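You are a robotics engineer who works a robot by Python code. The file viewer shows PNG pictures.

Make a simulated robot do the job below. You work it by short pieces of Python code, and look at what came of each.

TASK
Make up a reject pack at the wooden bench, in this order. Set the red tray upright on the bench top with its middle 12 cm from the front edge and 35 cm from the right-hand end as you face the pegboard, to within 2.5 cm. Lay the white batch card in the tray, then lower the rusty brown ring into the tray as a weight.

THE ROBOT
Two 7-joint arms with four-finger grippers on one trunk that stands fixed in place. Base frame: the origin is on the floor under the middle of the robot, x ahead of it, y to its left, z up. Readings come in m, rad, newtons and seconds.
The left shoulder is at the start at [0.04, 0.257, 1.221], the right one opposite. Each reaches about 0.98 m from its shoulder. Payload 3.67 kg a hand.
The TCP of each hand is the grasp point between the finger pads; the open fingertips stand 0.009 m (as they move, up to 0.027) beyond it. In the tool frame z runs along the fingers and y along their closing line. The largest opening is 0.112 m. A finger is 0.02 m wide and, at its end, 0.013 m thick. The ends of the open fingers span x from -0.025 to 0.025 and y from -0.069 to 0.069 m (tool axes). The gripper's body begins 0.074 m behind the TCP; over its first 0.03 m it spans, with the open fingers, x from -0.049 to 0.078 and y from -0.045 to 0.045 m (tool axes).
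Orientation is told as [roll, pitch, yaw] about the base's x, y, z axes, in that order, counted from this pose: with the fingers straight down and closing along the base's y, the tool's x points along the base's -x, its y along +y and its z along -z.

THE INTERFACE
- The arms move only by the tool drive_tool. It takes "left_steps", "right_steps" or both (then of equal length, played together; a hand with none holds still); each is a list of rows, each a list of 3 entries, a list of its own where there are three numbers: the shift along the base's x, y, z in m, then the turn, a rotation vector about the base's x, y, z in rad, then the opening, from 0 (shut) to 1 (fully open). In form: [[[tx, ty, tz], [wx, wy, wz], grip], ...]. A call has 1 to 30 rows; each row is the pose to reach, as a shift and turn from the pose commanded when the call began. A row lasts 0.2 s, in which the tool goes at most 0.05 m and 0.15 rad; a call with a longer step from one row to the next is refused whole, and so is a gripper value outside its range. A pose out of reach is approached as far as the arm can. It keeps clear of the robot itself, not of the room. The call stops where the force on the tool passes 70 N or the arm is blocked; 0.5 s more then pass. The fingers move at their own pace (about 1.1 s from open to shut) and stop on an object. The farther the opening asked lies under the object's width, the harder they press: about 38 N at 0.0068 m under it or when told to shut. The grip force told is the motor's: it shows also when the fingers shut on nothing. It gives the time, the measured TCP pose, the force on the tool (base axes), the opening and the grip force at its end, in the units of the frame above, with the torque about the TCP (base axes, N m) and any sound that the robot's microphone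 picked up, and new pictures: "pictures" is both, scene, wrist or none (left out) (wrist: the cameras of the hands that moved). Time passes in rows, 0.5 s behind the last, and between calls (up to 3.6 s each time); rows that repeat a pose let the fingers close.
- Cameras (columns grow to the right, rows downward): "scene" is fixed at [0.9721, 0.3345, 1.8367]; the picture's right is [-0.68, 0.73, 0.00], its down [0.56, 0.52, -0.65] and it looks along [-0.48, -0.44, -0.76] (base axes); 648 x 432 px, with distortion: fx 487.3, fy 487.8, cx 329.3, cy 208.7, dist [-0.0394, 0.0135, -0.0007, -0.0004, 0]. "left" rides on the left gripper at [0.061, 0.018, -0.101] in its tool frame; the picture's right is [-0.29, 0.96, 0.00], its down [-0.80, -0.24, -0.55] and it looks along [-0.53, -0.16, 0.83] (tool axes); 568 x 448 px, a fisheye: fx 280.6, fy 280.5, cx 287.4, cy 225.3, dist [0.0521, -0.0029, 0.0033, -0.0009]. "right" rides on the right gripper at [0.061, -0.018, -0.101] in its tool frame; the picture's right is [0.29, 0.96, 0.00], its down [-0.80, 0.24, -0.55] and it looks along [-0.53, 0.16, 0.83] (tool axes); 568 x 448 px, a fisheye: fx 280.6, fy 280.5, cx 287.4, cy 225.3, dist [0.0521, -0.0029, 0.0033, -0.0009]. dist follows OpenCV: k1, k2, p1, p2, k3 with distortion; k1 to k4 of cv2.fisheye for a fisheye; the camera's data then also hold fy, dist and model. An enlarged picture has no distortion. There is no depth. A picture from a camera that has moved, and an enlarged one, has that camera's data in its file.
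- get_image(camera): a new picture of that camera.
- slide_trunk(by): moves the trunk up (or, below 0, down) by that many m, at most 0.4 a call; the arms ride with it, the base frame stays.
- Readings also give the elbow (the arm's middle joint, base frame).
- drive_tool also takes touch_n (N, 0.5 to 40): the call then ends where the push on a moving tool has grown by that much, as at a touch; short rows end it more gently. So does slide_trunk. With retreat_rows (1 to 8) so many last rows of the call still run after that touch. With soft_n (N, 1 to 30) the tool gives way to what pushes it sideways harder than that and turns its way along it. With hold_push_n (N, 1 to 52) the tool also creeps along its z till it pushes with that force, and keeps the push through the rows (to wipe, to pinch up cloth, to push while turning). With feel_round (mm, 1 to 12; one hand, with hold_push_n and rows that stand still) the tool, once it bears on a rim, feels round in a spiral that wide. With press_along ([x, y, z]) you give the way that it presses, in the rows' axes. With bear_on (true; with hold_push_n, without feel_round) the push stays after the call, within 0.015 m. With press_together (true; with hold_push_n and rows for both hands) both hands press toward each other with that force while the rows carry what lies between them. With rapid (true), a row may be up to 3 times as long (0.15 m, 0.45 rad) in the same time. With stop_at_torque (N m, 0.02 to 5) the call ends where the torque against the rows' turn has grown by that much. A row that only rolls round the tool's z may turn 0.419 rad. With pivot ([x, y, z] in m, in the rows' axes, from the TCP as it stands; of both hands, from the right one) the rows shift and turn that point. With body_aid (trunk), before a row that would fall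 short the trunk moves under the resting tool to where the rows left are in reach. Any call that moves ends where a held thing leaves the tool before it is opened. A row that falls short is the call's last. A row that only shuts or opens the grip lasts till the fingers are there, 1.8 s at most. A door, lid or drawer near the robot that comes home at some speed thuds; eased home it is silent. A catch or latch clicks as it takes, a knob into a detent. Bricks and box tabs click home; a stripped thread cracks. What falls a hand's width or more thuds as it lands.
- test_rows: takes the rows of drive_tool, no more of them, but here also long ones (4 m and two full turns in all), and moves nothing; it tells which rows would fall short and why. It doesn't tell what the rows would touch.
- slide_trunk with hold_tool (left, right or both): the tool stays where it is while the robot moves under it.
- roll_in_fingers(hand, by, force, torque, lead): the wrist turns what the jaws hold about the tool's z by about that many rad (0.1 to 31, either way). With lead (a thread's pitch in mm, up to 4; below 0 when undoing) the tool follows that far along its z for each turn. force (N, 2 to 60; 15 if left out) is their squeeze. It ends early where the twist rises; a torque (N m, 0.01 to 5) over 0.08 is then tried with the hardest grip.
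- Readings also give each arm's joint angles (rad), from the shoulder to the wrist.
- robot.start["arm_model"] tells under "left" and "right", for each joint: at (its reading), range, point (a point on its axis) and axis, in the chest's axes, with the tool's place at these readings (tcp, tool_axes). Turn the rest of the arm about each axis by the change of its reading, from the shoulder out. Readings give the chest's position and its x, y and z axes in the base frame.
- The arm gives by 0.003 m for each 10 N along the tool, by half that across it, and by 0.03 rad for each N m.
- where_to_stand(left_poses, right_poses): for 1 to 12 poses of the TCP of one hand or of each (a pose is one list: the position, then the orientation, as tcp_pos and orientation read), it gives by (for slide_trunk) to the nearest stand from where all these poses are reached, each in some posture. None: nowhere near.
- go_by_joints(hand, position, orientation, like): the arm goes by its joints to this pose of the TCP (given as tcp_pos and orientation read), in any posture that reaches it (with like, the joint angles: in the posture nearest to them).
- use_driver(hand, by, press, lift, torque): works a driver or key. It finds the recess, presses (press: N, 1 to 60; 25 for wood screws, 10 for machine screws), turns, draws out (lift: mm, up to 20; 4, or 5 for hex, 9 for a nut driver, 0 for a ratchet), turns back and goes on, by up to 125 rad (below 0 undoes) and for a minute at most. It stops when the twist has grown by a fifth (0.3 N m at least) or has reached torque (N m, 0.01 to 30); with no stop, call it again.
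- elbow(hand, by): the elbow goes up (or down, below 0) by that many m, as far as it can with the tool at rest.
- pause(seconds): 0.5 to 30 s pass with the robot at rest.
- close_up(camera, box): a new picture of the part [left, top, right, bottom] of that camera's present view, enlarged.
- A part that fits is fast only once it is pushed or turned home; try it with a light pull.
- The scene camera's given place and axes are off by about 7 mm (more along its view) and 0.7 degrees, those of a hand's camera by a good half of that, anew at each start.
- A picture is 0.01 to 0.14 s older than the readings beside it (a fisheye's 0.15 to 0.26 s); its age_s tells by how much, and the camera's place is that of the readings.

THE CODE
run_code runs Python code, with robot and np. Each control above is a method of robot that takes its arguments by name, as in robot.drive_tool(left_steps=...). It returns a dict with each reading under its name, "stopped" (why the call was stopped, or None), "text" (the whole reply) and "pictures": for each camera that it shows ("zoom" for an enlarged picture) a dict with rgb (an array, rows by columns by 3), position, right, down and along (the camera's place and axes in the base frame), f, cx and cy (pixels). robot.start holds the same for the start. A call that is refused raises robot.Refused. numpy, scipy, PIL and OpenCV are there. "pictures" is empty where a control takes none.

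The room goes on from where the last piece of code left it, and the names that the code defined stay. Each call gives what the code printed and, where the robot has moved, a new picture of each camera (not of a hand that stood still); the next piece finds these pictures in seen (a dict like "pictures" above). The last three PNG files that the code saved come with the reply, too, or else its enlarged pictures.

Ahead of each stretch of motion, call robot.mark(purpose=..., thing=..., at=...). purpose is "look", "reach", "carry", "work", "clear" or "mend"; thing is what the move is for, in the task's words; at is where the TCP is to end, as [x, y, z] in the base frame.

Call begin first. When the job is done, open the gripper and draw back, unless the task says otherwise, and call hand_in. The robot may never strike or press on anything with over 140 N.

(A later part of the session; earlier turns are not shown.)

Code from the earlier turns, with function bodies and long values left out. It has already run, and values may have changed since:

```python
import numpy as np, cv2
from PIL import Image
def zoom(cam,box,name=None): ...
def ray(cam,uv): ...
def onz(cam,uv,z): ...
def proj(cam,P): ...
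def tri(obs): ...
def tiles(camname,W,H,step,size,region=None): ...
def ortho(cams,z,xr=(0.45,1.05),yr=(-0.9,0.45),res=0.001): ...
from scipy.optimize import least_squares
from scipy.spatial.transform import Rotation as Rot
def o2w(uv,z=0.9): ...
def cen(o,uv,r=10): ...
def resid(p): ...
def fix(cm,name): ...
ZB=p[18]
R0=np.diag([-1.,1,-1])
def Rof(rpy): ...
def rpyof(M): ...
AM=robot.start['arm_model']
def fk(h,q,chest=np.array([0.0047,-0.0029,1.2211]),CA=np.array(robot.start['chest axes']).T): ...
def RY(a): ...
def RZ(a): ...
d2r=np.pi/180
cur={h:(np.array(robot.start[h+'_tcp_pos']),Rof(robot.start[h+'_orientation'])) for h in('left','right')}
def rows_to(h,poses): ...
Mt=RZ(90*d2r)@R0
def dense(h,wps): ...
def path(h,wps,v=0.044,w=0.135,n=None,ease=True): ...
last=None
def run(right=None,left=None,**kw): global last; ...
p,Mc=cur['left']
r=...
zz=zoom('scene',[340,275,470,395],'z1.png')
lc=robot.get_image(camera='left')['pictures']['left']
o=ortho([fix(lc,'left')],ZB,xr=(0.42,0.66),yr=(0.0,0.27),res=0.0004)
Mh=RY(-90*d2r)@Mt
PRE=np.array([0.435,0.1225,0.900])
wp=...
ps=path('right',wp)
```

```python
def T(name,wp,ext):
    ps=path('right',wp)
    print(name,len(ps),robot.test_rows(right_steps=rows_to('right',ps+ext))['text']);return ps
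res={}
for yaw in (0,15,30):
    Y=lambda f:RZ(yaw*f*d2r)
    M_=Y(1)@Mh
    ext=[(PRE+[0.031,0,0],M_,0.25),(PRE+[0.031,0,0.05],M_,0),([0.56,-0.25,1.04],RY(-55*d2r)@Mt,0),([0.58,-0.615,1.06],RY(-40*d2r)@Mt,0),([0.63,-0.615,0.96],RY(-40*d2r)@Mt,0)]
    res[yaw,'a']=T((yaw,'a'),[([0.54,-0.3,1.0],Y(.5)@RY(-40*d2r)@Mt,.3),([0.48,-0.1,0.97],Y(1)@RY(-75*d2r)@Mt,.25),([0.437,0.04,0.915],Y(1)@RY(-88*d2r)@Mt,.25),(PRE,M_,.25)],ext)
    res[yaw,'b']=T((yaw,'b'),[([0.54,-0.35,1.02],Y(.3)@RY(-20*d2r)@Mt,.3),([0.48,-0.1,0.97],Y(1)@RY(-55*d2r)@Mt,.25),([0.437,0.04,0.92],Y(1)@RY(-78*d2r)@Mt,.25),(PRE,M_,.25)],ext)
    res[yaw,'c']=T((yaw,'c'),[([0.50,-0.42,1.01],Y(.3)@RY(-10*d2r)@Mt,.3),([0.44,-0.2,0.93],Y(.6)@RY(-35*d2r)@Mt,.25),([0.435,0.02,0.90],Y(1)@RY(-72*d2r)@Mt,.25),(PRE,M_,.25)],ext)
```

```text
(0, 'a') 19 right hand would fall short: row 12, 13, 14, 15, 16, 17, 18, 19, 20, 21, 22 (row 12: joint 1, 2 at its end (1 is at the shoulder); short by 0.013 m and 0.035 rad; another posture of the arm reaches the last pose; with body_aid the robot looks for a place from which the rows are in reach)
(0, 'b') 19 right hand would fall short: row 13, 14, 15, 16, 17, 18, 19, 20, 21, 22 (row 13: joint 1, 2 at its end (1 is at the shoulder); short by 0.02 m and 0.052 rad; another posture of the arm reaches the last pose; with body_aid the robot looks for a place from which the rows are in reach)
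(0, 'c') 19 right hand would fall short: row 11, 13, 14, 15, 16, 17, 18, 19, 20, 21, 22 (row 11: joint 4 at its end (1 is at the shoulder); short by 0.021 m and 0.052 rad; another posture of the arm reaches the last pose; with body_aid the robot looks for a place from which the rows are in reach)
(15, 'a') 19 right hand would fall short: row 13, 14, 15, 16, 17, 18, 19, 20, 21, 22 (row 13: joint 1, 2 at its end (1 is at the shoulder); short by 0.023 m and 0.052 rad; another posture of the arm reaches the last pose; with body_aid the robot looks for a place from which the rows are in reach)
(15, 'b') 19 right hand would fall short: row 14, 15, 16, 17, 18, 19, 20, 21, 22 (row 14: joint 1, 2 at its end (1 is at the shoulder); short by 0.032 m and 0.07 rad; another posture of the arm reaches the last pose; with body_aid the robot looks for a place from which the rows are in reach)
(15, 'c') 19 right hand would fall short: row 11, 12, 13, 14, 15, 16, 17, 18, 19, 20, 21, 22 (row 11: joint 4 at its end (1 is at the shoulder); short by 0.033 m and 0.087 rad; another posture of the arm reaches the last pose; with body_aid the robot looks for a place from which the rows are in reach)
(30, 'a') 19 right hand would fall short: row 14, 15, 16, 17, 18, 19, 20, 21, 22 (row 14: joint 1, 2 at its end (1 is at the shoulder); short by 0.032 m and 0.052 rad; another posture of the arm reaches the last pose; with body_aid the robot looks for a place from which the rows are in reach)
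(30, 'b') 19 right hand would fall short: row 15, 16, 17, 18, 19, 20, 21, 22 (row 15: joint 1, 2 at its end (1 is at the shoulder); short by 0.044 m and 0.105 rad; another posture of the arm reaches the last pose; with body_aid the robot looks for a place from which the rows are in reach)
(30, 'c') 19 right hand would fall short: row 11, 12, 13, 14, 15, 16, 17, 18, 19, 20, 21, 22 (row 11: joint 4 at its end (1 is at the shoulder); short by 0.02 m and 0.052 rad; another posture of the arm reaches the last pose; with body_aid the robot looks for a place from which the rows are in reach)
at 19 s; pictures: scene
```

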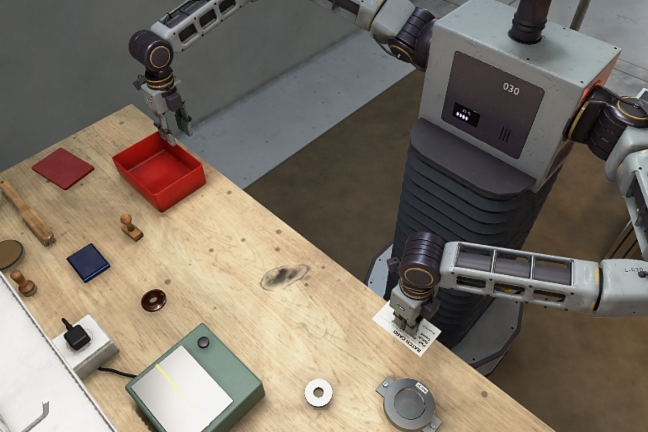

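```python
def ik(h,P,M,seed,wq=0.01):
    rg=np.array(AM[h]['range'])
    def f(q):
        p,m,_=fk(h,q);return np.r_[(p-P)*10,Rot.from_matrix(m@M.T).as_rotvec()*2,wq*(q-seed)]
    o=least_squares(f,np.clip(seed,rg[:,0]+.06,rg[:,1]-.06),bounds=(rg[:,0]+.05,rg[:,1]-.05));return o.x,np.abs(o.fun[:6]).max()
qc=np.array(last['right_joint angles'])
rs=np.random.RandomState(0)
for yaw in (0,20):
  print('yaw',yaw)
  for i in range(14):
    seed=np.r_[rs.uniform(0.5,1.8),rs.uniform(0,1),rs.uniform(-2,2),1.8,rs.uniform(-2.5,2.5),rs.uniform(-1.5,1.5),rs.uniform(-2.5,2.5)]
    q,e=ik('right',PRE,RZ(yaw*d2r)@Mh,seed)
    if e<0.005: print(q.round(2),fk('right',q)[2][3])
print('mid')
for P,pit in [([0.52,-0.15,1.05],45),([0.52,-0.12,1.03],60),([0.55,-0.25,1.06],30)]:
    M=RY(-pit*d2r)@Mt
    for seed in ([1.5,0.7,-1.6,2.2,1.6,-1.4,-1.5],[1.0,0.7,-1.3,2.2,1.6,-1.4,-1.5]):
        q,e=ik('right',np.array(P),M,np.array(seed));print(P,pit,q.round(2),round(e,4),fk('right',q)[2][3])
        for s in np.linspace(0,1,9):
            p,m,pts=fk('right',qc+(q-qc)*s);print('   ',p,m[:,2].round(2))
```

```text
yaw 0
[ 0.26  0.13 -1.37  1.77 -1.27 -1.4  -0.12] [ 0.1358 -0.2704  0.8824]
[-0.34 -0.16 -0.89  1.77 -1.85 -0.81 -0.13] [-0.0552 -0.1749  0.8921]
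[ 0.69  0.14 -1.74  1.77 -0.9  -1.74  0.05] [ 0.2609 -0.2728  0.9468]
[ 0.9   0.08 -1.91  1.77  2.45  1.87 -2.95] [ 0.3094 -0.2554  0.9934]
[ 0.69  0.14 -1.73  1.77 -0.91 -1.74  0.05] [ 0.2595 -0.2731  0.9456]
[ 0.31  0.14 -1.41  1.77 -1.23 -1.44 -0.11] [ 0.1513 -0.2733  0.8873]
[-0.26 -0.1  -0.95  1.77 -1.74 -0.9  -0.16] [-0.0293 -0.1959  0.8813]
[-0.26 -0.1  -0.95  1.77 -1.75 -0.89 -0.16] [-0.0322 -0.1938  0.8823]
[-0.55 -0.35 -0.75  1.77 -2.21 -0.59  0.04] [-0.1076 -0.1149  0.9345]
[ 0.69  0.14 -1.74  1.77 -0.91 -1.74  0.05] [ 0.2603 -0.2729  0.9463]
yaw 20
[-0.64 -0.33 -0.61  1.94 -2.81 -0.07  0.66] [-0.1324 -0.1258  0.9433]
[ 0.63  0.36 -1.66  1.94 -0.99 -1.29  0.05] [ 0.2371 -0.3515  0.9447]
[-0.54 -0.2  -0.68  1.94 -1.88 -0.18 -0.17] [-0.1125 -0.1661  0.9169]
[ 0.63  0.36 -1.66  1.94 -0.99 -1.29  0.05] [ 0.2374 -0.3515  0.9449]
[-0.63 -0.32 -0.61  1.94  0.42  0.07 -2.57] [-0.1316 -0.1277  0.942 ]
[-0.4  -0.05 -0.77  1.94 -1.62 -0.35 -0.29] [-0.0762 -0.2155  0.8913]
[-0.04  0.22 -1.07  1.94 -1.34 -0.76 -0.22] [ 0.041  -0.3074  0.8727]
[ 0.04  0.27 -1.14  1.94  1.85  0.83  2.95] [ 0.068  -0.3206  0.8759]
[ 1.36  0.04 -2.29  1.94 -0.41 -1.76  0.58] [ 0.3804 -0.2452  1.1276]
[-0.26  0.08 -0.89  1.94 -1.48 -0.53 -0.28] [-0.0301 -0.26    0.8761]
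[-0.64 -0.33 -0.61  1.94  0.24  0.07 -2.4 ] [-0.1331 -0.124   0.9446]
mid
[0.52, -0.15, 1.05] 45 [ 1.38  1.   -1.43  2.38  0.71 -1.47 -0.18] 0.0001 [ 0.2543 -0.5352  1.186 ]
    [ 0.5421 -0.6104  1.0385] [ 0.01  0.   -1.  ]
    [ 0.4939 -0.6359  1.012 ] [-0.01 -0.05 -1.  ]
    [ 0.4668 -0.6249  0.9748] [-0.02 -0.07 -1.  ]
    [ 0.4646 -0.5811  0.9406] [ 0.01 -0.08 -1.  ]
    [ 0.4825 -0.5112  0.9223] [ 0.08 -0.09 -0.99]
    [ 0.509  -0.4238  0.9274] [ 0.2  -0.1  -0.98]
    [ 0.5307 -0.3283  0.956 ] [ 0.36 -0.09 -0.93]
    [ 0.5361 -0.234   1.0007] [ 0.54 -0.06 -0.84]
    [ 0.52 -0.15  1.05] [ 0.71  0.   -0.71]
[0.52, -0.15, 1.05] 45 [ 1.    0.93 -1.06  2.38  0.6  -1.6  -0.34] 0.0001 [ 0.2458 -0.5206  1.1089]
    [ 0.5421 -0.6104  1.0385] [ 0.01  0.   -1.  ]
    [ 0.4932 -0.632   1.0059] [-0.03 -0.05 -1.  ]
    [ 0.4639 -0.6213  0.9666] [-0.05 -0.08 -1.  ]
    [ 0.4574 -0.5817  0.9313] [-0.03 -0.1  -0.99]
    [ 0.4707 -0.518   0.9107] [ 0.04 -0.12 -0.99]
    [ 0.4954 -0.4363  0.9122] [ 0.15 -0.14 -0.98]
    [ 0.5198 -0.3429  0.9387] [ 0.32 -0.13 -0.94]
    [ 0.5313 -0.245   0.9874] [ 0.52 -0.09 -0.85]
    [ 0.52 -0.15  1.05] [ 0.71  0.   -0.71]
[0.52, -0.12, 1.03] 60 [ 1.21  0.92 -1.49  2.42  0.23 -1.52 -0.06] 0.0001 [ 0.2652 -0.5159  1.1391]
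    [ 0.5421 -0.6104  1.0385] [ 0.01  0.   -1.  ]
    [ 0.4845 -0.6476  0.9961] [-0.05 -0.1  -0.99]
    [ 0.4504 -0.644   0.9455] [-0.07 -0.17 -0.98]
    [ 0.4456 -0.6037  0.9   ] [-0.04 -0.22 -0.97]
    [ 0.4664 -0.5333  0.8732] [ 0.06 -0.27 -0.96]
    [ 0.5007 -0.4403  0.8747] [ 0.23 -0.29 -0.93]
    [ 0.5314 -0.3333  0.9068] [ 0.45 -0.26 -0.85]
    [ 0.5415 -0.2227  0.9631] [ 0.69 -0.17 -0.71]
    [ 0.52 -0.12  1.03] [ 0.87  0.   -0.5 ]
[0.52, -0.12, 1.03] 60 [ 0.83  0.85 -1.14  2.42  0.11 -1.55 -0.28] 0.0001 [ 0.2367 -0.5021  1.0613]
    [ 0.5421 -0.6104  1.0385] [ 0.01  0.   -1.  ]
    [ 0.4856 -0.6445  0.9897] [-0.05 -0.1  -0.99]
    [ 0.4504 -0.6417  0.9368] [-0.08 -0.18 -0.98]
    [ 0.4419 -0.6053  0.8899] [-0.06 -0.24 -0.97]
    [ 0.458  -0.5398  0.8604] [ 0.04 -0.29 -0.96]
    [ 0.4896 -0.4505  0.8579] [ 0.22 -0.31 -0.93]
    [ 0.5216 -0.3442  0.8875] [ 0.44 -0.27 -0.85]
    [ 0.5367 -0.2301  0.9479] [ 0.68 -0.17 -0.72]
    [ 0.52 -0.12  1.03] [ 0.87  0.   -0.5 ]
[0.55, -0.25, 1.06] 30 [ 1.56  1.19 -1.48  2.2   1.17 -1.37 -0.53] 0.0001 [ 0.2009 -0.5711  1.2228]
    [ 0.5421 -0.6104  1.0385] [ 0.01  0.   -1.  ]
    [ 0.5037 -0.6353  1.0308] [ 0.02 -0.02 -1.  ]
    [ 0.4811 -0.6305  1.0094] [ 0.05 -0.01 -1.  ]
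    [ 0.4785 -0.598   0.9858] [ 0.08  0.01 -1.  ]
    [ 0.493  -0.5427  0.9712] [ 0.12  0.03 -0.99]
    [ 0.5162 -0.4717  0.973 ] [ 0.19  0.04 -0.98]
    [ 0.5379 -0.3935  0.9919] [ 0.27  0.04 -0.96]
    [ 0.5503 -0.3169  1.0235] [ 0.38  0.03 -0.92]
    [ 0.55 -0.25  1.06] [ 0.5   0.   -0.87]
[0.55, -0.25, 1.06] 30 [ 1.16  1.14 -1.05  2.2   1.08 -1.5  -0.59] 0.0001 [ 0.2049 -0.5642  1.1678]
    [ 0.5421 -0.6104  1.0385] [ 0.01  0.   -1.  ]
    [ 0.5052 -0.6292  1.0272] [ 0.01 -0.02 -1.  ]
    [ 0.4827 -0.6232  1.0062] [ 0.02 -0.02 -1.  ]
    [ 0.4775 -0.594   0.9843] [ 0.04 -0.01 -1.  ]
    [ 0.4878 -0.545   0.9701] [ 0.09 -0.   -1.  ]
    [ 0.5079 -0.4807  0.9699] [ 0.15  0.   -0.99]
    [ 0.53   -0.4065  0.9865] [ 0.25  0.   -0.97]
    [ 0.5461 -0.3277  1.0182] [ 0.36 -0.   -0.93]
    [ 0.55 -0.25  1.06] [ 0.5   0.   -0.87]
at 19 s; pictures: none, as the robot has not moved
```

```python
out=[]
for P in ([0.55,-0.35,1.07],[0.55,-0.3,1.09],[0.52,-0.3,1.09],[0.55,-0.25,1.10],[0.52,-0.35,1.09],[0.5,-0.4,1.09],[0.58,-0.3,1.09]):
  for pit in (0,15,30):
    M=RY(-pit*d2r)@Mt
    for seed in ([1.8,1.2,-1.6,2.0,1.6,-1.4,-1.],[1.3,1.2,-1.2,2.0,1.6,-1.4,-1.],[0.7,1.2,-0.6,2.0,1.4,-1.5,-1.]):
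        q,e=ik('right',np.array(P),M,np.array(seed))
        tr=np.array([fk('right',qc+(q-qc)*s)[0] for s in np.linspace(0,1,21)])
        out.append((tr[:,2].min(),P,pit,q.round(2),np.linalg.norm(np.diff(tr,axis=0),axis=1).sum().round(2)))
for o_ in sorted(out,key=lambda t:-t[0])[:45]: print(round(o_[0],3),*o_[1:])
```

```text
1.038 [0.5, -0.4, 1.09] 15 [ 1.36  1.47 -1.15  2.09  1.51 -1.56 -0.96] 0.31
1.038 [0.5, -0.4, 1.09] 15 [ 0.78  1.39 -0.51  2.09  1.44 -1.66 -0.97] 0.27
1.038 [0.5, -0.4, 1.09] 30 [ 1.78  1.63 -1.61  2.26  1.35 -1.29 -0.91] 0.33
1.038 [0.5, -0.4, 1.09] 30 [ 1.34  1.63 -1.18  2.26  1.37 -1.27 -0.91] 0.28
1.038 [0.5, -0.4, 1.09] 30 [ 0.77  1.67 -0.63  2.26  1.4  -1.22 -0.89] 0.24
1.033 [0.5, -0.4, 1.09] 15 [ 1.81  1.48 -1.61  2.09  1.54 -1.52 -0.96] 0.34
1.031 [0.52, -0.35, 1.09] 30 [ 1.33  1.47 -1.16  2.25  1.29 -1.34 -0.78] 0.34
1.028 [0.52, -0.35, 1.09] 30 [ 0.72  1.4  -0.52  2.25  1.24 -1.44 -0.81] 0.31
1.026 [0.5, -0.4, 1.09] 0 [ 0.98  1.21 -0.66  1.9   1.49 -1.96 -0.98] 0.32
1.024 [0.52, -0.35, 1.09] 30 [ 1.78  1.48 -1.62  2.25  1.32 -1.31 -0.77] 0.38
1.024 [0.5, -0.4, 1.09] 0 [ 1.41  1.31 -1.18  1.9   1.61 -1.81 -0.98] 0.34
1.021 [0.52, -0.35, 1.09] 15 [ 1.39  1.33 -1.17  2.07  1.47 -1.6  -0.85] 0.37
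1.017 [0.52, -0.35, 1.09] 15 [ 0.88  1.2  -0.59  2.07  1.33 -1.77 -0.88] 0.35
1.015 [0.5, -0.4, 1.09] 0 [ 1.82  1.33 -1.63  1.9   1.69 -1.72 -0.99] 0.37
1.014 [0.52, -0.35, 1.09] 15 [ 1.81  1.34 -1.62  2.07  1.53 -1.51 -0.84] 0.39
1.014 [0.52, -0.3, 1.09] 30 [ 1.34  1.35 -1.17  2.28  1.24 -1.42 -0.65] 0.4
1.01 [0.52, -0.3, 1.09] 30 [ 1.78  1.37 -1.62  2.28  1.28 -1.34 -0.63] 0.42
1.009 [0.55, -0.35, 1.07] 30 [ 1.31  1.4  -1.19  2.17  1.24 -1.32 -0.79] 0.37
1.007 [0.52, -0.3, 1.09] 15 [ 1.41  1.22 -1.19  2.1   1.44 -1.63 -0.73] 0.42
1.006 [0.52, -0.35, 1.09] 0 [ 1.12  1.1  -0.82  1.88  1.48 -1.96 -0.89] 0.39
1.006 [0.55, -0.35, 1.07] 30 [ 0.73  1.29 -0.56  2.17  1.15 -1.45 -0.85] 0.34
1.006 [0.52, -0.35, 1.09] 0 [ 1.44  1.19 -1.21  1.88  1.6  -1.82 -0.88] 0.4
1.006 [0.52, -0.3, 1.09] 30 [ 0.8   1.22 -0.57  2.28  1.13 -1.59 -0.72] 0.39
1.004 [0.55, -0.3, 1.09] 30 [ 1.35  1.28 -1.18  2.18  1.22 -1.42 -0.69] 0.42
1.003 [0.52, -0.3, 1.09] 15 [ 1.81  1.25 -1.63  2.1   1.53 -1.51 -0.72] 0.44
1.003 [0.55, -0.35, 1.07] 30 [ 1.75  1.41 -1.65  2.17  1.28 -1.25 -0.77] 0.4
1.0 [0.55, -0.35, 1.07] 15 [ 1.37  1.26 -1.2   1.99  1.42 -1.56 -0.87] 0.39
1.0 [0.55, -0.3, 1.09] 30 [ 1.77  1.3  -1.63  2.18  1.28 -1.32 -0.65] 0.44
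0.999 [0.52, -0.3, 1.09] 15 [ 0.95  1.08 -0.65  2.1   1.29 -1.84 -0.77] 0.41
0.998 [0.52, -0.35, 1.09] 0 [ 1.82  1.21 -1.64  1.88  1.7  -1.69 -0.89] 0.42
0.997 [0.55, -0.35, 1.07] 15 [ 0.9   1.13 -0.64  1.99  1.26 -1.75 -0.92] 0.38
0.997 [0.55, -0.3, 1.09] 15 [ 1.43  1.16 -1.21  2.    1.42 -1.63 -0.76] 0.44
0.996 [0.55, -0.3, 1.09] 30 [ 0.85  1.14 -0.61  2.18  1.09 -1.61 -0.77] 0.41
0.995 [0.58, -0.3, 1.09] 30 [ 1.36  1.22 -1.19  2.09  1.21 -1.42 -0.72] 0.45
0.995 [0.52, -0.3, 1.09] 0 [ 1.46  1.1  -1.23  1.9   1.6  -1.82 -0.77] 0.45
0.993 [0.55, -0.35, 1.07] 15 [ 1.78  1.28 -1.65  1.99  1.5  -1.46 -0.86] 0.42
0.993 [0.52, -0.3, 1.09] 0 [ 1.18  1.02 -0.89  1.9   1.49 -1.96 -0.77] 0.45
0.992 [0.55, -0.3, 1.09] 15 [ 1.81  1.18 -1.64  2.    1.53 -1.49 -0.75] 0.46
0.992 [0.55, -0.25, 1.1] 30 [ 1.39  1.16 -1.19  2.19  1.19 -1.5  -0.58] 0.48
0.991 [0.55, -0.25, 1.1] 30 [ 1.79  1.18 -1.62  2.19  1.28 -1.37 -0.53] 0.5
0.99 [0.58, -0.3, 1.09] 30 [ 1.77  1.24 -1.63  2.09  1.29 -1.3  -0.68] 0.47
0.99 [0.55, -0.3, 1.09] 15 [ 1.    1.01 -0.69  2.    1.24 -1.84 -0.81] 0.44
0.989 [0.52, -0.3, 1.09] 0 [ 1.82  1.12 -1.65  1.9   1.72 -1.68 -0.78] 0.47
0.987 [0.55, -0.25, 1.1] 15 [ 1.47  1.05 -1.23  2.    1.42 -1.67 -0.66] 0.5
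0.987 [0.58, -0.3, 1.09] 30 [ 0.9   1.07 -0.65  2.09  1.06 -1.61 -0.81] 0.44
at 19 s; pictures: none, as the robot has not moved
```

```python
P=np.array([0.51,-0.38,1.09]);M=RY(-20*d2r)@Mt
q,e=ik('right',P,M,np.array([1.25,1.3,-1.1,2.1,1.5,-1.5,-0.9]))
tr=np.array([fk('right',qc+(q-qc)*s)[0] for s in np.linspace(0,1,21)]);print(q,tr[:,2].min())
assert tr[:,2].min()>1.028
robot.mark(purpose='reach',thing='white batch card',at=[0.4655,0.1225,0.900])
last=r=robot.go_by_joints(hand='right',position=list(map(float,P)),orientation=list(map(float,rpyof(M))),like=list(map(float,q)));print(r['text'])
cur['right']=(np.array(r['right_tcp_pos']),Rof(r['right_orientation']))
for yaw in (0,15):
    Y=lambda f:RZ(yaw*f*d2r)
    M_=Y(1)@Mh
    ext=[(PRE+[0.031,0,0],M_,0.25),(PRE+[0.031,0,0.03],M_,0),([0.48,-0.05,0.97],Y(1)@RY(-80*d2r)@Mt,0),([0.56,-0.25,1.04],RY(-55*d2r)@Mt,0),([0.58,-0.615,1.06],RY(-40*d2r)@Mt,0),([0.63,-0.615,0.96],RY(-40*d2r)@Mt,0)]
    res[yaw,'a']=T((yaw,'a'),[([0.49,-0.13,0.99],Y(.6)@RY(-55*d2r)@Mt,.25),([0.437,0.04,0.917],Y(1)@RY(-82*d2r)@Mt,.25),(PRE,M_,.25)],ext)
```

```text
[ 1.2784  1.455  -1.0676  2.1394  1.4394 -1.4949 -0.8996] 1.0373341466903354
time: 25.8
left_tcp_pos: [0.5186, 0.1253, 0.9261]
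left_orientation: [0.0, -0.002, 1.54]
left_wrist_force: [1.0, 0.5, 6.8]
left_ft_torque: [-0.02, 0.01, 0.03]
left_grip_width: 0.0003
left_gripper_force: 30.6
left_joint angles: [1.553, 0.742, -1.726, 1.876, -1.637, 1.414, -0.461]
left_elbow: [0.3213, 0.4664, 1.2135]
right_tcp_pos: [0.5094, -0.3798, 1.0907]
right_orientation: [-0.349, -0.004, 1.571]
right_wrist_force: [0.3, 0.2, 0.1]
right_ft_torque: [0.0, 0.03, 0.0]
right_grip_width: 0.0389
right_gripper_force: 0.0
right_joint angles: [1.161, 1.457, -0.939, 2.152, 1.438, -1.506, -0.895]
right_elbow: [0.1084, -0.6038, 1.2148]
trunk travel left (down, up): [-0.341, 0.173]
chest position: [0.0046, -0.0017, 1.2234]
chest axes: [[1.0, 0.0, -0.0035], [0.0, 1.0, 0.001], [0.0035, -0.001, 1.0]]
(0, 'a') 14 every row is in reach
(15, 'a') 14 every row is in reach
at 26 s; pictures: scene, right
```

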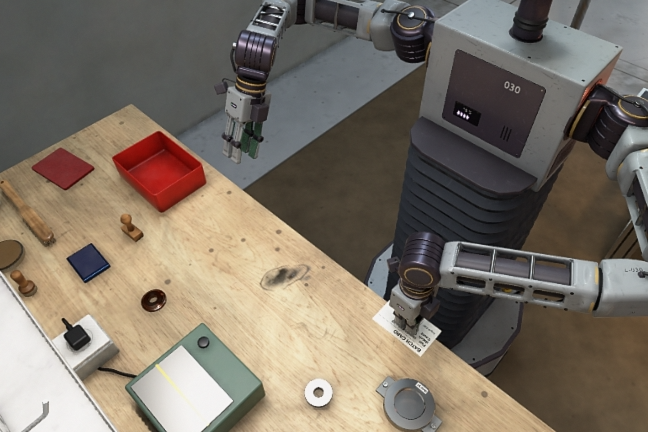

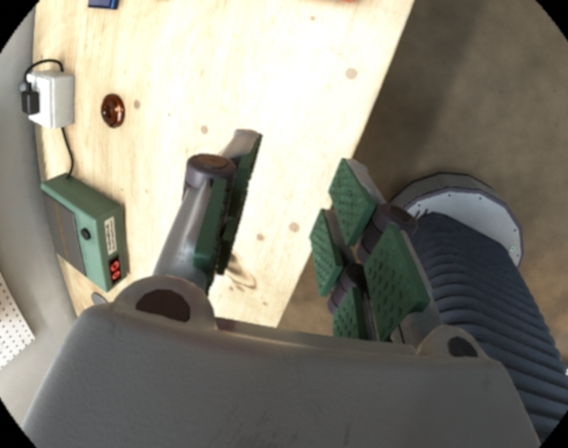

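```python
zr_ring=zoom('right',[85,80,145,140],'z3.png')
rr=seen['right']
r=run(right=res[0,'a'])
rc=robot.get_image(camera='right')['pictures']['right']
zq=zoom('right',[170,30,400,260],'z1.png')
zq2=zoom('left',[250,20,520,290],'z2.png')
```

```text
time: 29.6
left_tcp_pos: [0.518, 0.1249, 0.9257]
left_orientation: [0.0, 0.002, 1.538]
left_wrist_force: [-0.2, -1.1, 7.1]
left_ft_torque: [-0.07, -0.02, -0.02]
left_grip_width: 0.0003
left_gripper_force: 29.9
left_joint angles: [1.566, 0.74, -1.733, 1.878, -1.628, 1.414, -0.461]
left_elbow: [0.3213, 0.4664, 1.2135]
right_tcp_pos: [0.435, 0.1223, 0.9005]
right_orientation: [-1.569, 0.006, 1.57]
right_wrist_force: [0.1, -0.3, -0.3]
right_ft_torque: [0.0, 0.02, 0.01]
right_grip_width: 0.0278
right_gripper_force: 0.1
right_joint angles: [0.709, 0.133, -1.754, 1.78, -0.89, -1.763, 0.052]
right_elbow: [0.2647, -0.2725, 0.9511]
right joints allow a turn about the tool's z of: [1.571, -3.316]
trunk travel left (down, up): [-0.341, 0.173]
chest position: [0.004, 0.0017, 1.2193]
chest axes: [[1.0, 0.0001, -0.0035], [-0.0001, 1.0, -0.0008], [0.0035, 0.0008, 1.0]]
at 30 s; pictures: scene, right, z3.png, z1.png, z2.png
```

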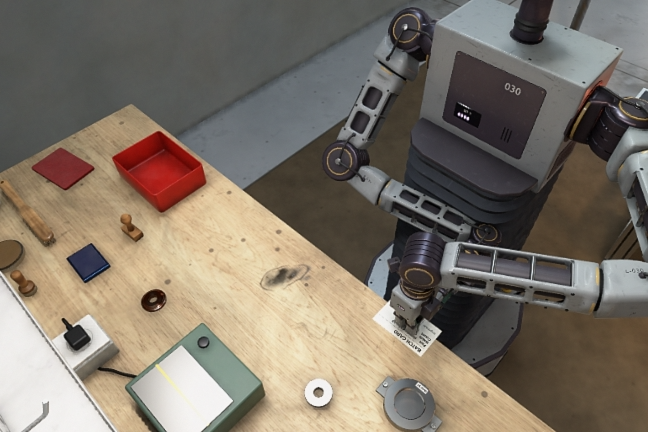

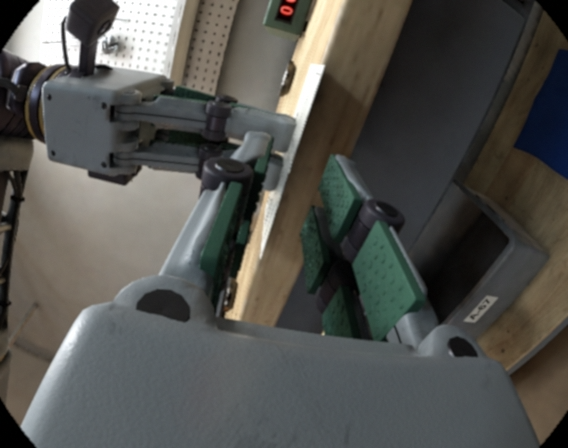

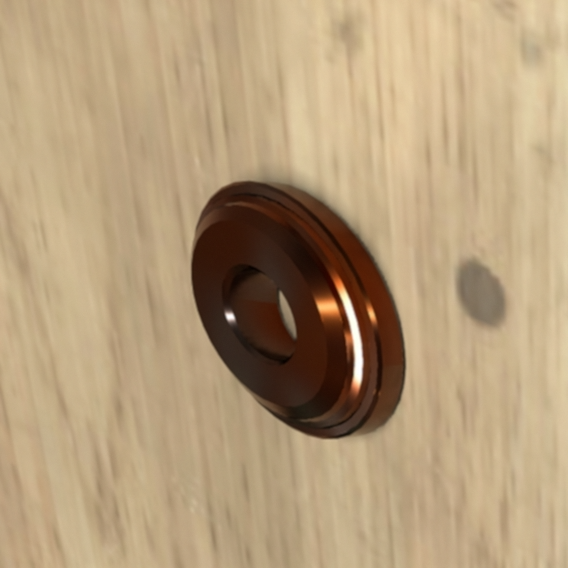

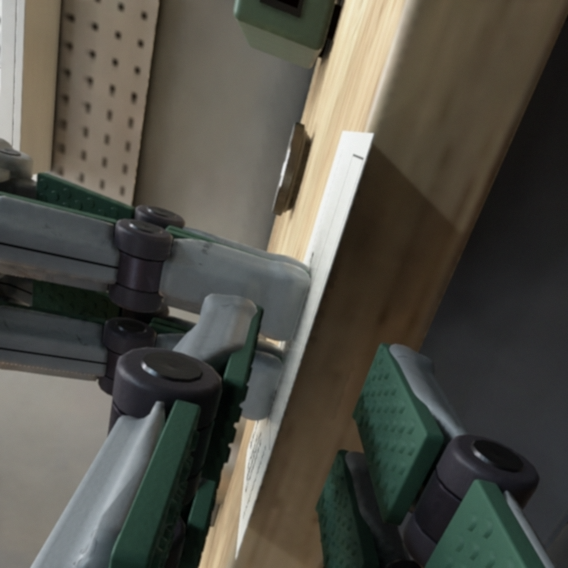

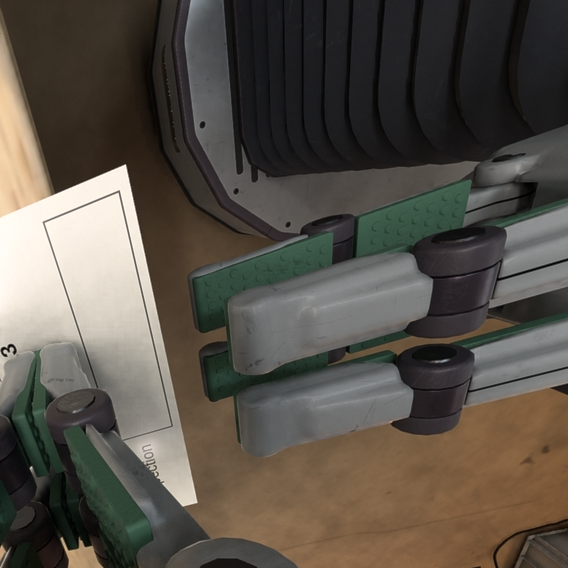

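```python
A,B=fix(zq,'right'),fix(zq2,'left')
for n,a_,b_ in [('card R',(373,133),(126,165)),('card L',(237,558),(197,504)),('upper tip',(262,308),(226,301)),('lower tip',(381,346),(191,275))]:
    print(n,tri([(A,a_),(B,b_)]))
print('bench face',onz(B,(54,192),0.897),onz(B,(54,192),0.87),B['position'])
def onx(cam,uv,x):
    d=ray(cam,uv);p=cam['position'];return p+d*(x-p[0])/d[0]
print(onx(A,(373,133),0.478),onx(A,(237,558),0.477),onx(A,(262,308),0.4615),onx(A,(381,346),0.4615))
```

```text
card R (array([0.4775, 0.0618, 0.8996]), array([0.0001, 0.0001]))
card L (array([0.4765, 0.1869, 0.8993]), array([0.0004, 0.0004]))
upper tip (array([0.4603, 0.1005, 0.9136]), array([0.0001, 0.0001]))
lower tip (array([0.4612, 0.0997, 0.8841]), array([0.0014, 0.0014]))
bench face [0.4976 0.0612 0.897 ] [0.4981 0.061  0.87  ] [0.4953 0.0619 1.0275]
[0.478  0.0619 0.8996] [0.477  0.1869 0.899 ] [0.4615 0.1007 0.9135] [0.4615 0.1011 0.8844]
at 30 s; pictures: none, as the robot has not moved
```

```python
PG=PRE+[0.0322,0.001,0.0]
r=run(right=path('right',[(PG,Mh,0.18)],v=0.012))
print(np.array(r['right_wrist_force']))
if np.linalg.norm(r['right_wrist_force'])<3:
    r=run(right=[(PG,Mh,0.0)])
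zq=zoom('right',[170,30,400,260],'z1.png')
zq2=zoom('left',[250,20,520,290],'z2.png')
```

```text
time: 30.8
left_tcp_pos: [0.518, 0.1251, 0.9257]
left_orientation: [0.0, 0.002, 1.538]
left_wrist_force: [-0.2, -1.2, 8.0]
left_ft_torque: [-0.02, -0.03, -0.01]
left_grip_width: 0.0003
left_gripper_force: 31.0
left_joint angles: [1.566, 0.74, -1.733, 1.878, -1.628, 1.414, -0.461]
left_elbow: [0.3213, 0.4664, 1.2135]
right_tcp_pos: [0.4679, 0.1224, 0.8988]
right_orientation: [-1.569, 0.006, 1.57]
right_wrist_force: [-0.1, 0.2, 0.3]
right_ft_torque: [-0.01, -0.04, 0.02]
right_grip_width: 0.0211
right_gripper_force: 0.0
right_joint angles: [0.73, 0.136, -1.714, 1.735, -0.859, -1.698, 0.068]
right_elbow: [0.274, -0.273, 0.9562]
right joints allow a turn about the tool's z of: [2.094, -3.84]
trunk travel left (down, up): [-0.341, 0.173]
chest position: [0.0041, 0.0018, 1.2193]
chest axes: [[1.0, 0.0, -0.0036], [0.0, 1.0, -0.0009], [0.0036, 0.0009, 1.0]]
[-0.1  0.2  0.3]
time: 31.4
left_tcp_pos: [0.518, 0.1252, 0.9257]
left_orientation: [0.0, 0.002, 1.538]
left_wrist_force: [-1.2, -1.2, 8.7]
left_mean force: [-0.34, -1.36, 7.43]
left_ft_torque: [-0.02, 0.01, -0.02]
left_grip_width: 0.0003
left_gripper_force: 30.8
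left_joint angles: [1.566, 0.74, -1.733, 1.878, -1.628, 1.414, -0.461]
left_elbow: [0.3213, 0.4664, 1.2135]
right_tcp_pos: [0.4688, 0.1235, 0.9001]
right_orientation: [-1.571, 0.0, 1.567]
right_wrist_force: [1.7, -0.5, 2.2]
right_mean force: [0.68, -0.14, 1.77]
right_ft_torque: [0.05, -0.08, 0.03]
right_grip_width: 0.0009
right_gripper_force: 32.1
right_joint angles: [0.731, 0.138, -1.712, 1.735, -0.86, -1.696, 0.072]
right_elbow: [0.274, -0.273, 0.9562]
right joints allow a turn about the tool's z of: [2.094, -3.84]
trunk travel left (down, up): [-0.341, 0.173]
chest position: [0.0041, 0.0017, 1.2193]
chest axes: [[1.0, 0.0, -0.0036], [0.0, 1.0, -0.0008], [0.0036, 0.0008, 1.0]]
at 31 s; pictures: scene, right, z1.png, z2.png
```

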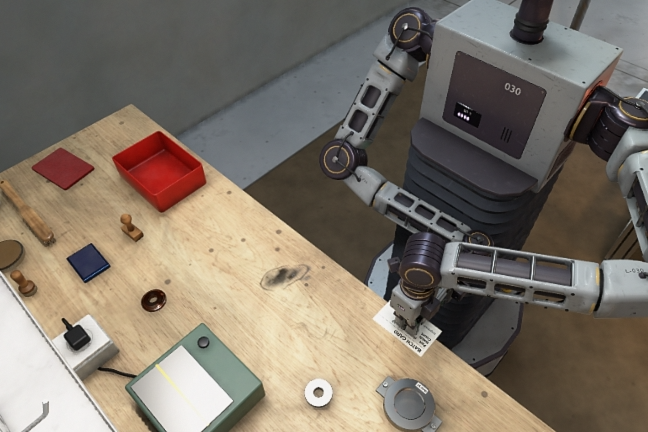

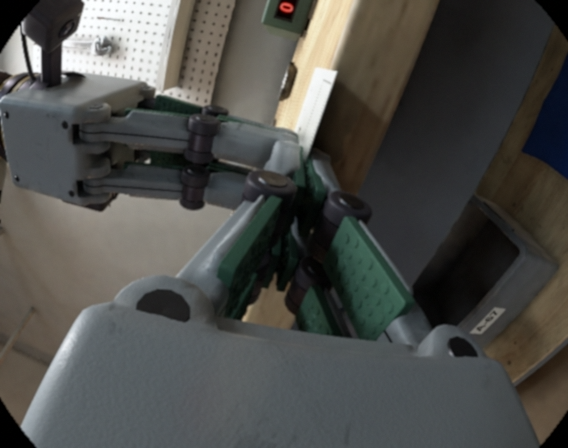

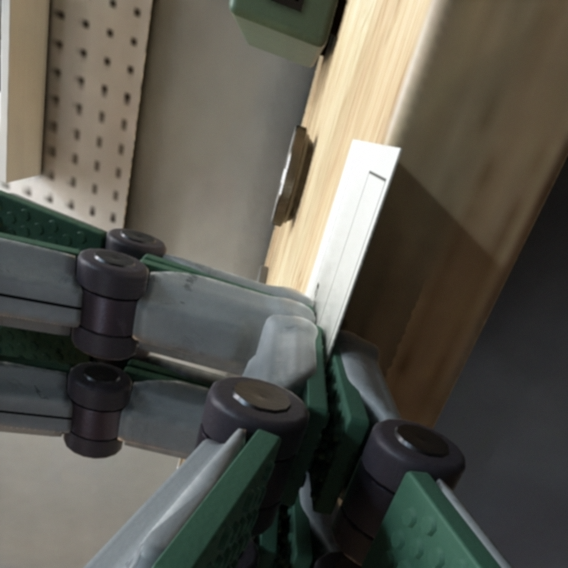

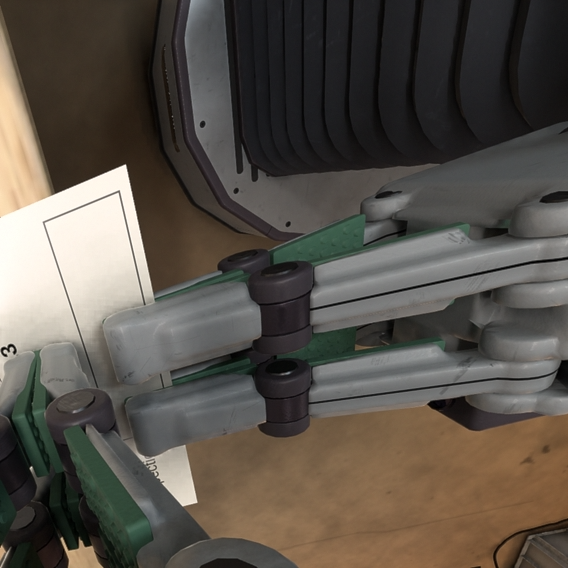

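```python
cur['left']=(np.array(last['left_tcp_pos']),Rof(last['left_orientation']))
p,Mc=cur['left']
E=np.array([0.50,0.27,1.13])
ps=path('left',[(p+[0.004,0.002,0.045],Mc,0),(p+[0.003,0.03,0.10],Mc,0.1),(E,Mc,1.0)])
print(robot.test_rows(left_steps=rows_to('left',ps))['text'])
robot.mark(purpose='clear',thing='white batch card',at=list(E))
r=run(left=ps)
def Mp(th): return RY(-(90-th)*d2r)@Mt   # th: slope of the fingers below level
def cardpose(edge,th):
    M=Mp(th);return np.array(edge)-M[:,2]*0.0845,M
YT=-0.612
P1,M1=cardpose([0.672,YT,1.0],50)
wp=[(PG+[0.002,-0.003,0.025],Mh,0),([0.50,-0.06,0.99],Mp(15),0),([0.57,-0.28,1.05],Mp(35),0),(P1,M1,0)]
ps=T('carry',wp,[cardpose([0.68,YT,0.903],50)+(0,),([0.6,YT,0.94],Mp(85),0),([0.6,YT,1.04],Mp(85),0),([0.85,-0.315,1.0],RY(-20*d2r)@R0,0),([0.855,-0.315,0.93],RY(-20*d2r)@R0,0)])
for P,M,g in ps: print(P,P+M[:,2]*0.0845)
zz=zoom('scene',[350,240,510,380],'z1.png')
```

```text
every row is in reach
time: 34.0
left_tcp_pos: [0.5008, 0.2687, 1.1259]
left_orientation: [0.0, -0.001, 1.544]
left_wrist_force: [-0.2, -0.2, 0.2]
left_ft_torque: [-0.02, 0.01, -0.01]
left_grip_width: 0.1117
left_gripper_force: 0.1
left_joint angles: [1.827, 1.082, -1.543, 1.957, -1.367, 1.759, -0.702]
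left_elbow: [0.2276, 0.5527, 1.2676]
right_tcp_pos: [0.4679, 0.1239, 0.8989]
right_orientation: [-1.571, -0.001, 1.567]
right_wrist_force: [0.8, 0.3, 4.2]
right_ft_torque: [0.06, -0.07, 0.0]
right_grip_width: 0.0009
right_gripper_force: 32.4
right_joint angles: [0.731, 0.14, -1.71, 1.742, -0.862, -1.7, 0.068]
right_elbow: [0.2746, -0.2759, 0.9516]
left joints allow a turn about the tool's z of: [2.269, -3.665]
trunk travel left (down, up): [-0.341, 0.173]
chest position: [0.0053, 0.002, 1.2182]
chest axes: [[1.0, 0.0001, -0.0037], [-0.0001, 1.0, -0.0017], [0.0037, 0.0017, 1.0]]
carry 20 every row is in reach
[0.4691 0.1207 0.9241] [0.5536 0.1207 0.9241]
[0.4758 0.0902 0.9509] [0.56   0.0902 0.9445]
[0.4819 0.049  0.9643] [0.5657 0.049  0.9533]
[0.4881 0.0075 0.9738] [0.5712 0.0075 0.9588]
[ 0.4948 -0.0336  0.9829] [ 0.5771 -0.0336  0.9639]
[ 0.5033 -0.0739  0.9944] [ 0.5844 -0.0739  0.9708]
[ 0.5149 -0.1128  1.0075] [ 0.5944 -0.1128  0.9788]
[ 0.5287 -0.1514  1.0206] [ 0.6062 -0.1514  0.9871]
[ 0.543  -0.1902  1.0326] [ 0.6184 -0.1902  0.9943]
[ 0.5569 -0.2306  1.0427] [ 0.6296 -0.2306  0.9997]
[ 0.5682 -0.2716  1.0492] [ 0.638  -0.2716  1.0016]
[ 0.5767 -0.3134  1.0526] [ 0.6446 -0.3134  1.0023]
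[ 0.5849 -0.3555  1.0556] [ 0.651  -0.3555  1.003 ]
[ 0.5923 -0.3968  1.0582] [ 0.6566 -0.3968  1.0034]
[ 0.5993 -0.4398  1.0605] [ 0.6618 -0.4398  1.0035]
[ 0.6054 -0.4819  1.0623] [ 0.6659 -0.4819  1.0033]
[ 0.6105 -0.5244  1.0636] [ 0.6691 -0.5244  1.0027]
[ 0.6147 -0.5673  1.0644] [ 0.6712 -0.5673  1.0016]
[ 0.6168 -0.597   1.0647] [ 0.6719 -0.597   1.0006]
[ 0.6177 -0.612   1.0647] [ 0.672 -0.612  1.   ]
at 34 s; pictures: scene, left, z1.png
```

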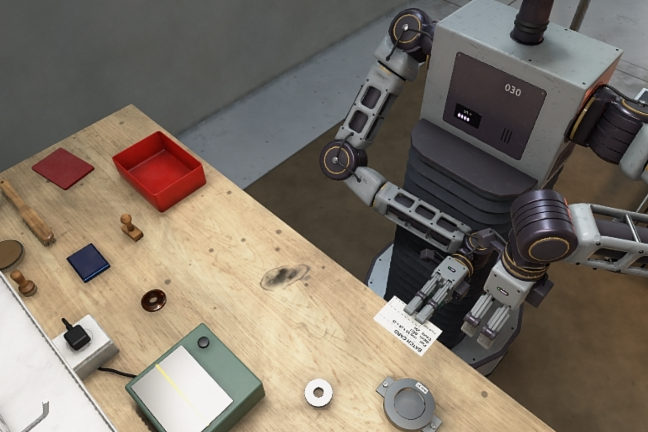

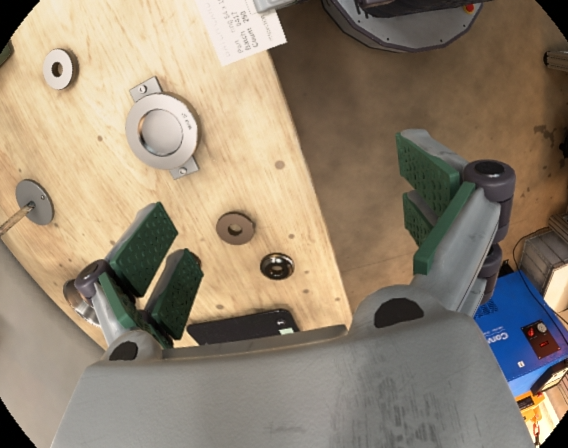

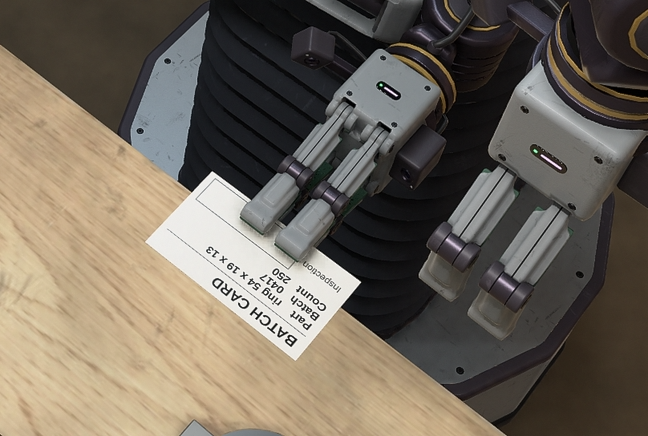

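```python
_=zoom('left',[190,185,320,300],'z2.png')
wp=[(PG+[0.0,-0.001,0.028],Mh,0),([0.50,-0.06,0.995],Mp(15),0),([0.57,-0.28,1.05],Mp(35),0),(P1,M1,0)]
ps=path('right',wp,v=0.04)
robot.mark(purpose='carry',thing='white batch card',at=list(cardpose([0.68,YT,0.903],50)[0]))
r=run(right=ps)
zz=zoom('scene',[80,50,240,220],'z1.png')
```

```text
time: 39.4
left_tcp_pos: [0.5015, 0.2658, 1.1259]
left_orientation: [0.0, -0.003, 1.544]
left_wrist_force: [0.7, 0.8, 0.3]
left_ft_torque: [0.0, -0.02, -0.03]
left_grip_width: 0.1117
left_gripper_force: 0.2
left_joint angles: [1.826, 1.086, -1.545, 1.958, -1.368, 1.756, -0.703]
left_elbow: [0.2252, 0.5512, 1.2709]
right_tcp_pos: [0.6184, -0.6098, 1.0655]
right_orientation: [-0.697, 0.004, 1.566]
right_wrist_force: [0.5, 0.0, 0.1]
right_ft_torque: [0.0, 0.0, -0.01]
right_grip_width: 0.0009
right_gripper_force: 32.7
right_joint angles: [0.972, 1.573, -0.93, 1.655, 1.501, -0.915, -1.464]
right_elbow: [0.074, -0.6067, 1.2198]
right joints allow a turn about the tool's z of: [4.363, -1.396]
trunk travel left (down, up): [-0.341, 0.173]
chest position: [0.004, -0.0017, 1.2196]
chest axes: [[1.0, 0.0, -0.0038], [0.0, 1.0, 0.0011], [0.0038, -0.0011, 1.0]]
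at 39 s; pictures: scene, right, z2.png, z1.png
```

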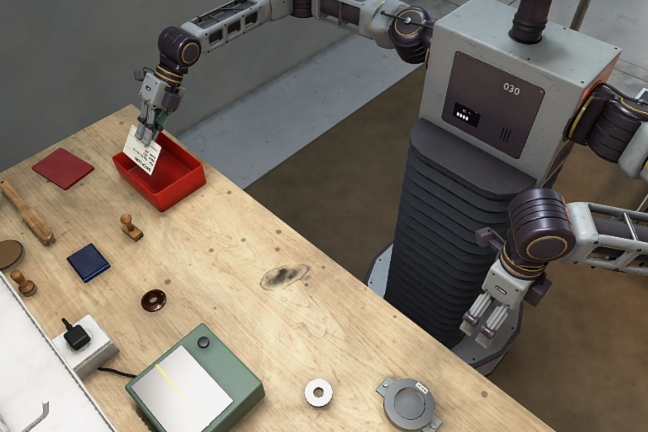

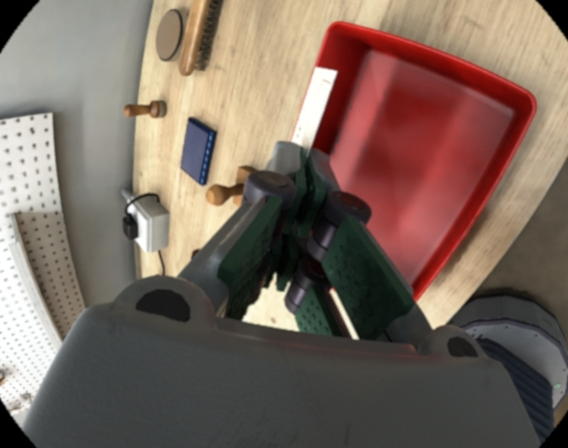

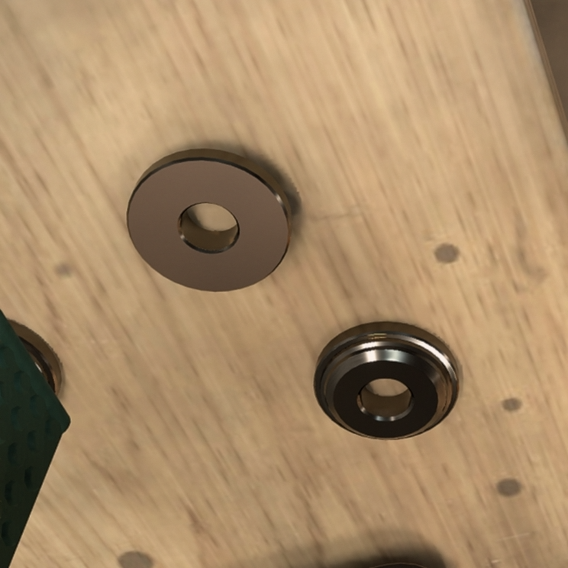

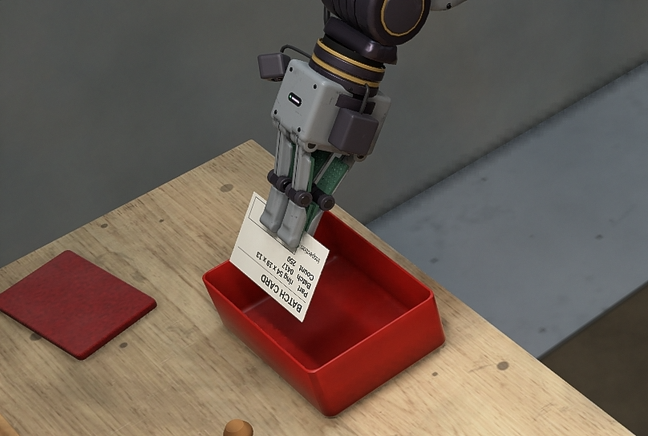

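```python
Pm,Mm=np.array(last['right_tcp_pos']),Rof(last['right_orientation'])
zf=fix(zz,'scene')
for uv in [(229,260),(303,321),(328,251),(254,192)]:
    d=ray(zf,uv);t=((Pm-zf['position'])@Mm[:,1])/(d@Mm[:,1]);X=zf['position']+t*d;print(X,Mm.T@(X-Pm))
EX=0.677
Pa,Ma=cardpose([EX,YT,0.912],48);Pb,_=cardpose([EX,YT,0.9005],48)
r=run(right=path('right',[(Pa,Ma,0)],v=0.025))
r=run(right=[(Pa+(Pb-Pa)*k/5,Ma,0) for k in range(1,6)],touch_n=2)
Pm,Mm=np.array(last['right_tcp_pos']),Rof(last['right_orientation']);print('edge',Pm+Mm[:,2]*0.0845)
zz=zoom('scene',[100,80,240,220],'z1.png')
```

```text
[ 0.6732 -0.6698  1.    ] [0.0595 0.     0.0858]
[ 0.6716 -0.5418  1.0021] [-0.0685 -0.      0.0824]
[ 0.6248 -0.5441  1.058 ] [-0.0658  0.      0.0095]
[ 0.6251 -0.669   1.0574] [0.0591 0.     0.0109]
time: 40.9
left_tcp_pos: [0.5013, 0.2659, 1.126]
left_orientation: [0.0, -0.003, 1.544]
left_wrist_force: [-0.4, 0.5, 0.4]
left_ft_torque: [-0.03, -0.03, 0.02]
left_grip_width: 0.1117
left_gripper_force: 0.0
left_joint angles: [1.826, 1.086, -1.543, 1.958, -1.368, 1.756, -0.703]
left_elbow: [0.2252, 0.5512, 1.2709]
right_tcp_pos: [0.6221, -0.6122, 0.9746]
right_orientation: [-0.734, 0.001, 1.567]
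right_wrist_force: [0.1, 0.1, -0.2]
right_ft_torque: [0.03, -0.01, 0.0]
right_grip_width: 0.0009
right_gripper_force: 32.4
right_joint angles: [0.846, 1.564, -1.021, 1.639, 1.464, -0.665, -1.443]
right_elbow: [0.0732, -0.6062, 1.2122]
right joints allow a turn about the tool's z of: [4.363, -1.571]
trunk travel left (down, up): [-0.341, 0.173]
chest position: [0.0039, -0.0017, 1.2196]
chest axes: [[1.0, 0.0, -0.0038], [0.0, 1.0, 0.001], [0.0038, -0.001, 1.0]]
time: 42.6
left_tcp_pos: [0.5015, 0.266, 1.1258]
left_orientation: [0.0, -0.003, 1.544]
left_wrist_force: [0.3, 0.1, 0.3]
left_ft_torque: [0.0, -0.03, 0.0]
left_grip_width: 0.1117
left_gripper_force: 0.0
left_joint angles: [1.824, 1.086, -1.545, 1.957, -1.368, 1.756, -0.703]
left_elbow: [0.2252, 0.5512, 1.2709]
right_tcp_pos: [0.6217, -0.6112, 0.9662]
right_orientation: [-0.734, 0.006, 1.571]
right_wrist_force: [-0.8, 0.3, 2.3]
right_ft_torque: [-0.07, -0.05, -0.01]
right_grip_width: 0.0009
right_gripper_force: 32.2
right_joint angles: [0.834, 1.555, -1.028, 1.635, 1.445, -0.646, -1.433]
right_elbow: [0.077, -0.6072, 1.2083]
right joints allow a turn about the tool's z of: [4.363, -1.571]
trunk travel left (down, up): [-0.341, 0.173]
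chest position: [0.0038, -0.0014, 1.2196]
chest axes: [[1.0, 0.0, -0.0037], [0.0, 1.0, 0.0008], [0.0037, -0.0008, 1.0]]
stopped in row 5 (right hand): the force on the tool changed by as much as was asked; the commanded pose now lies on the row's line, as far along as the tool got
edge [ 0.6783 -0.6116  0.9035]
at 43 s; pictures: scene, right, z1.png
```

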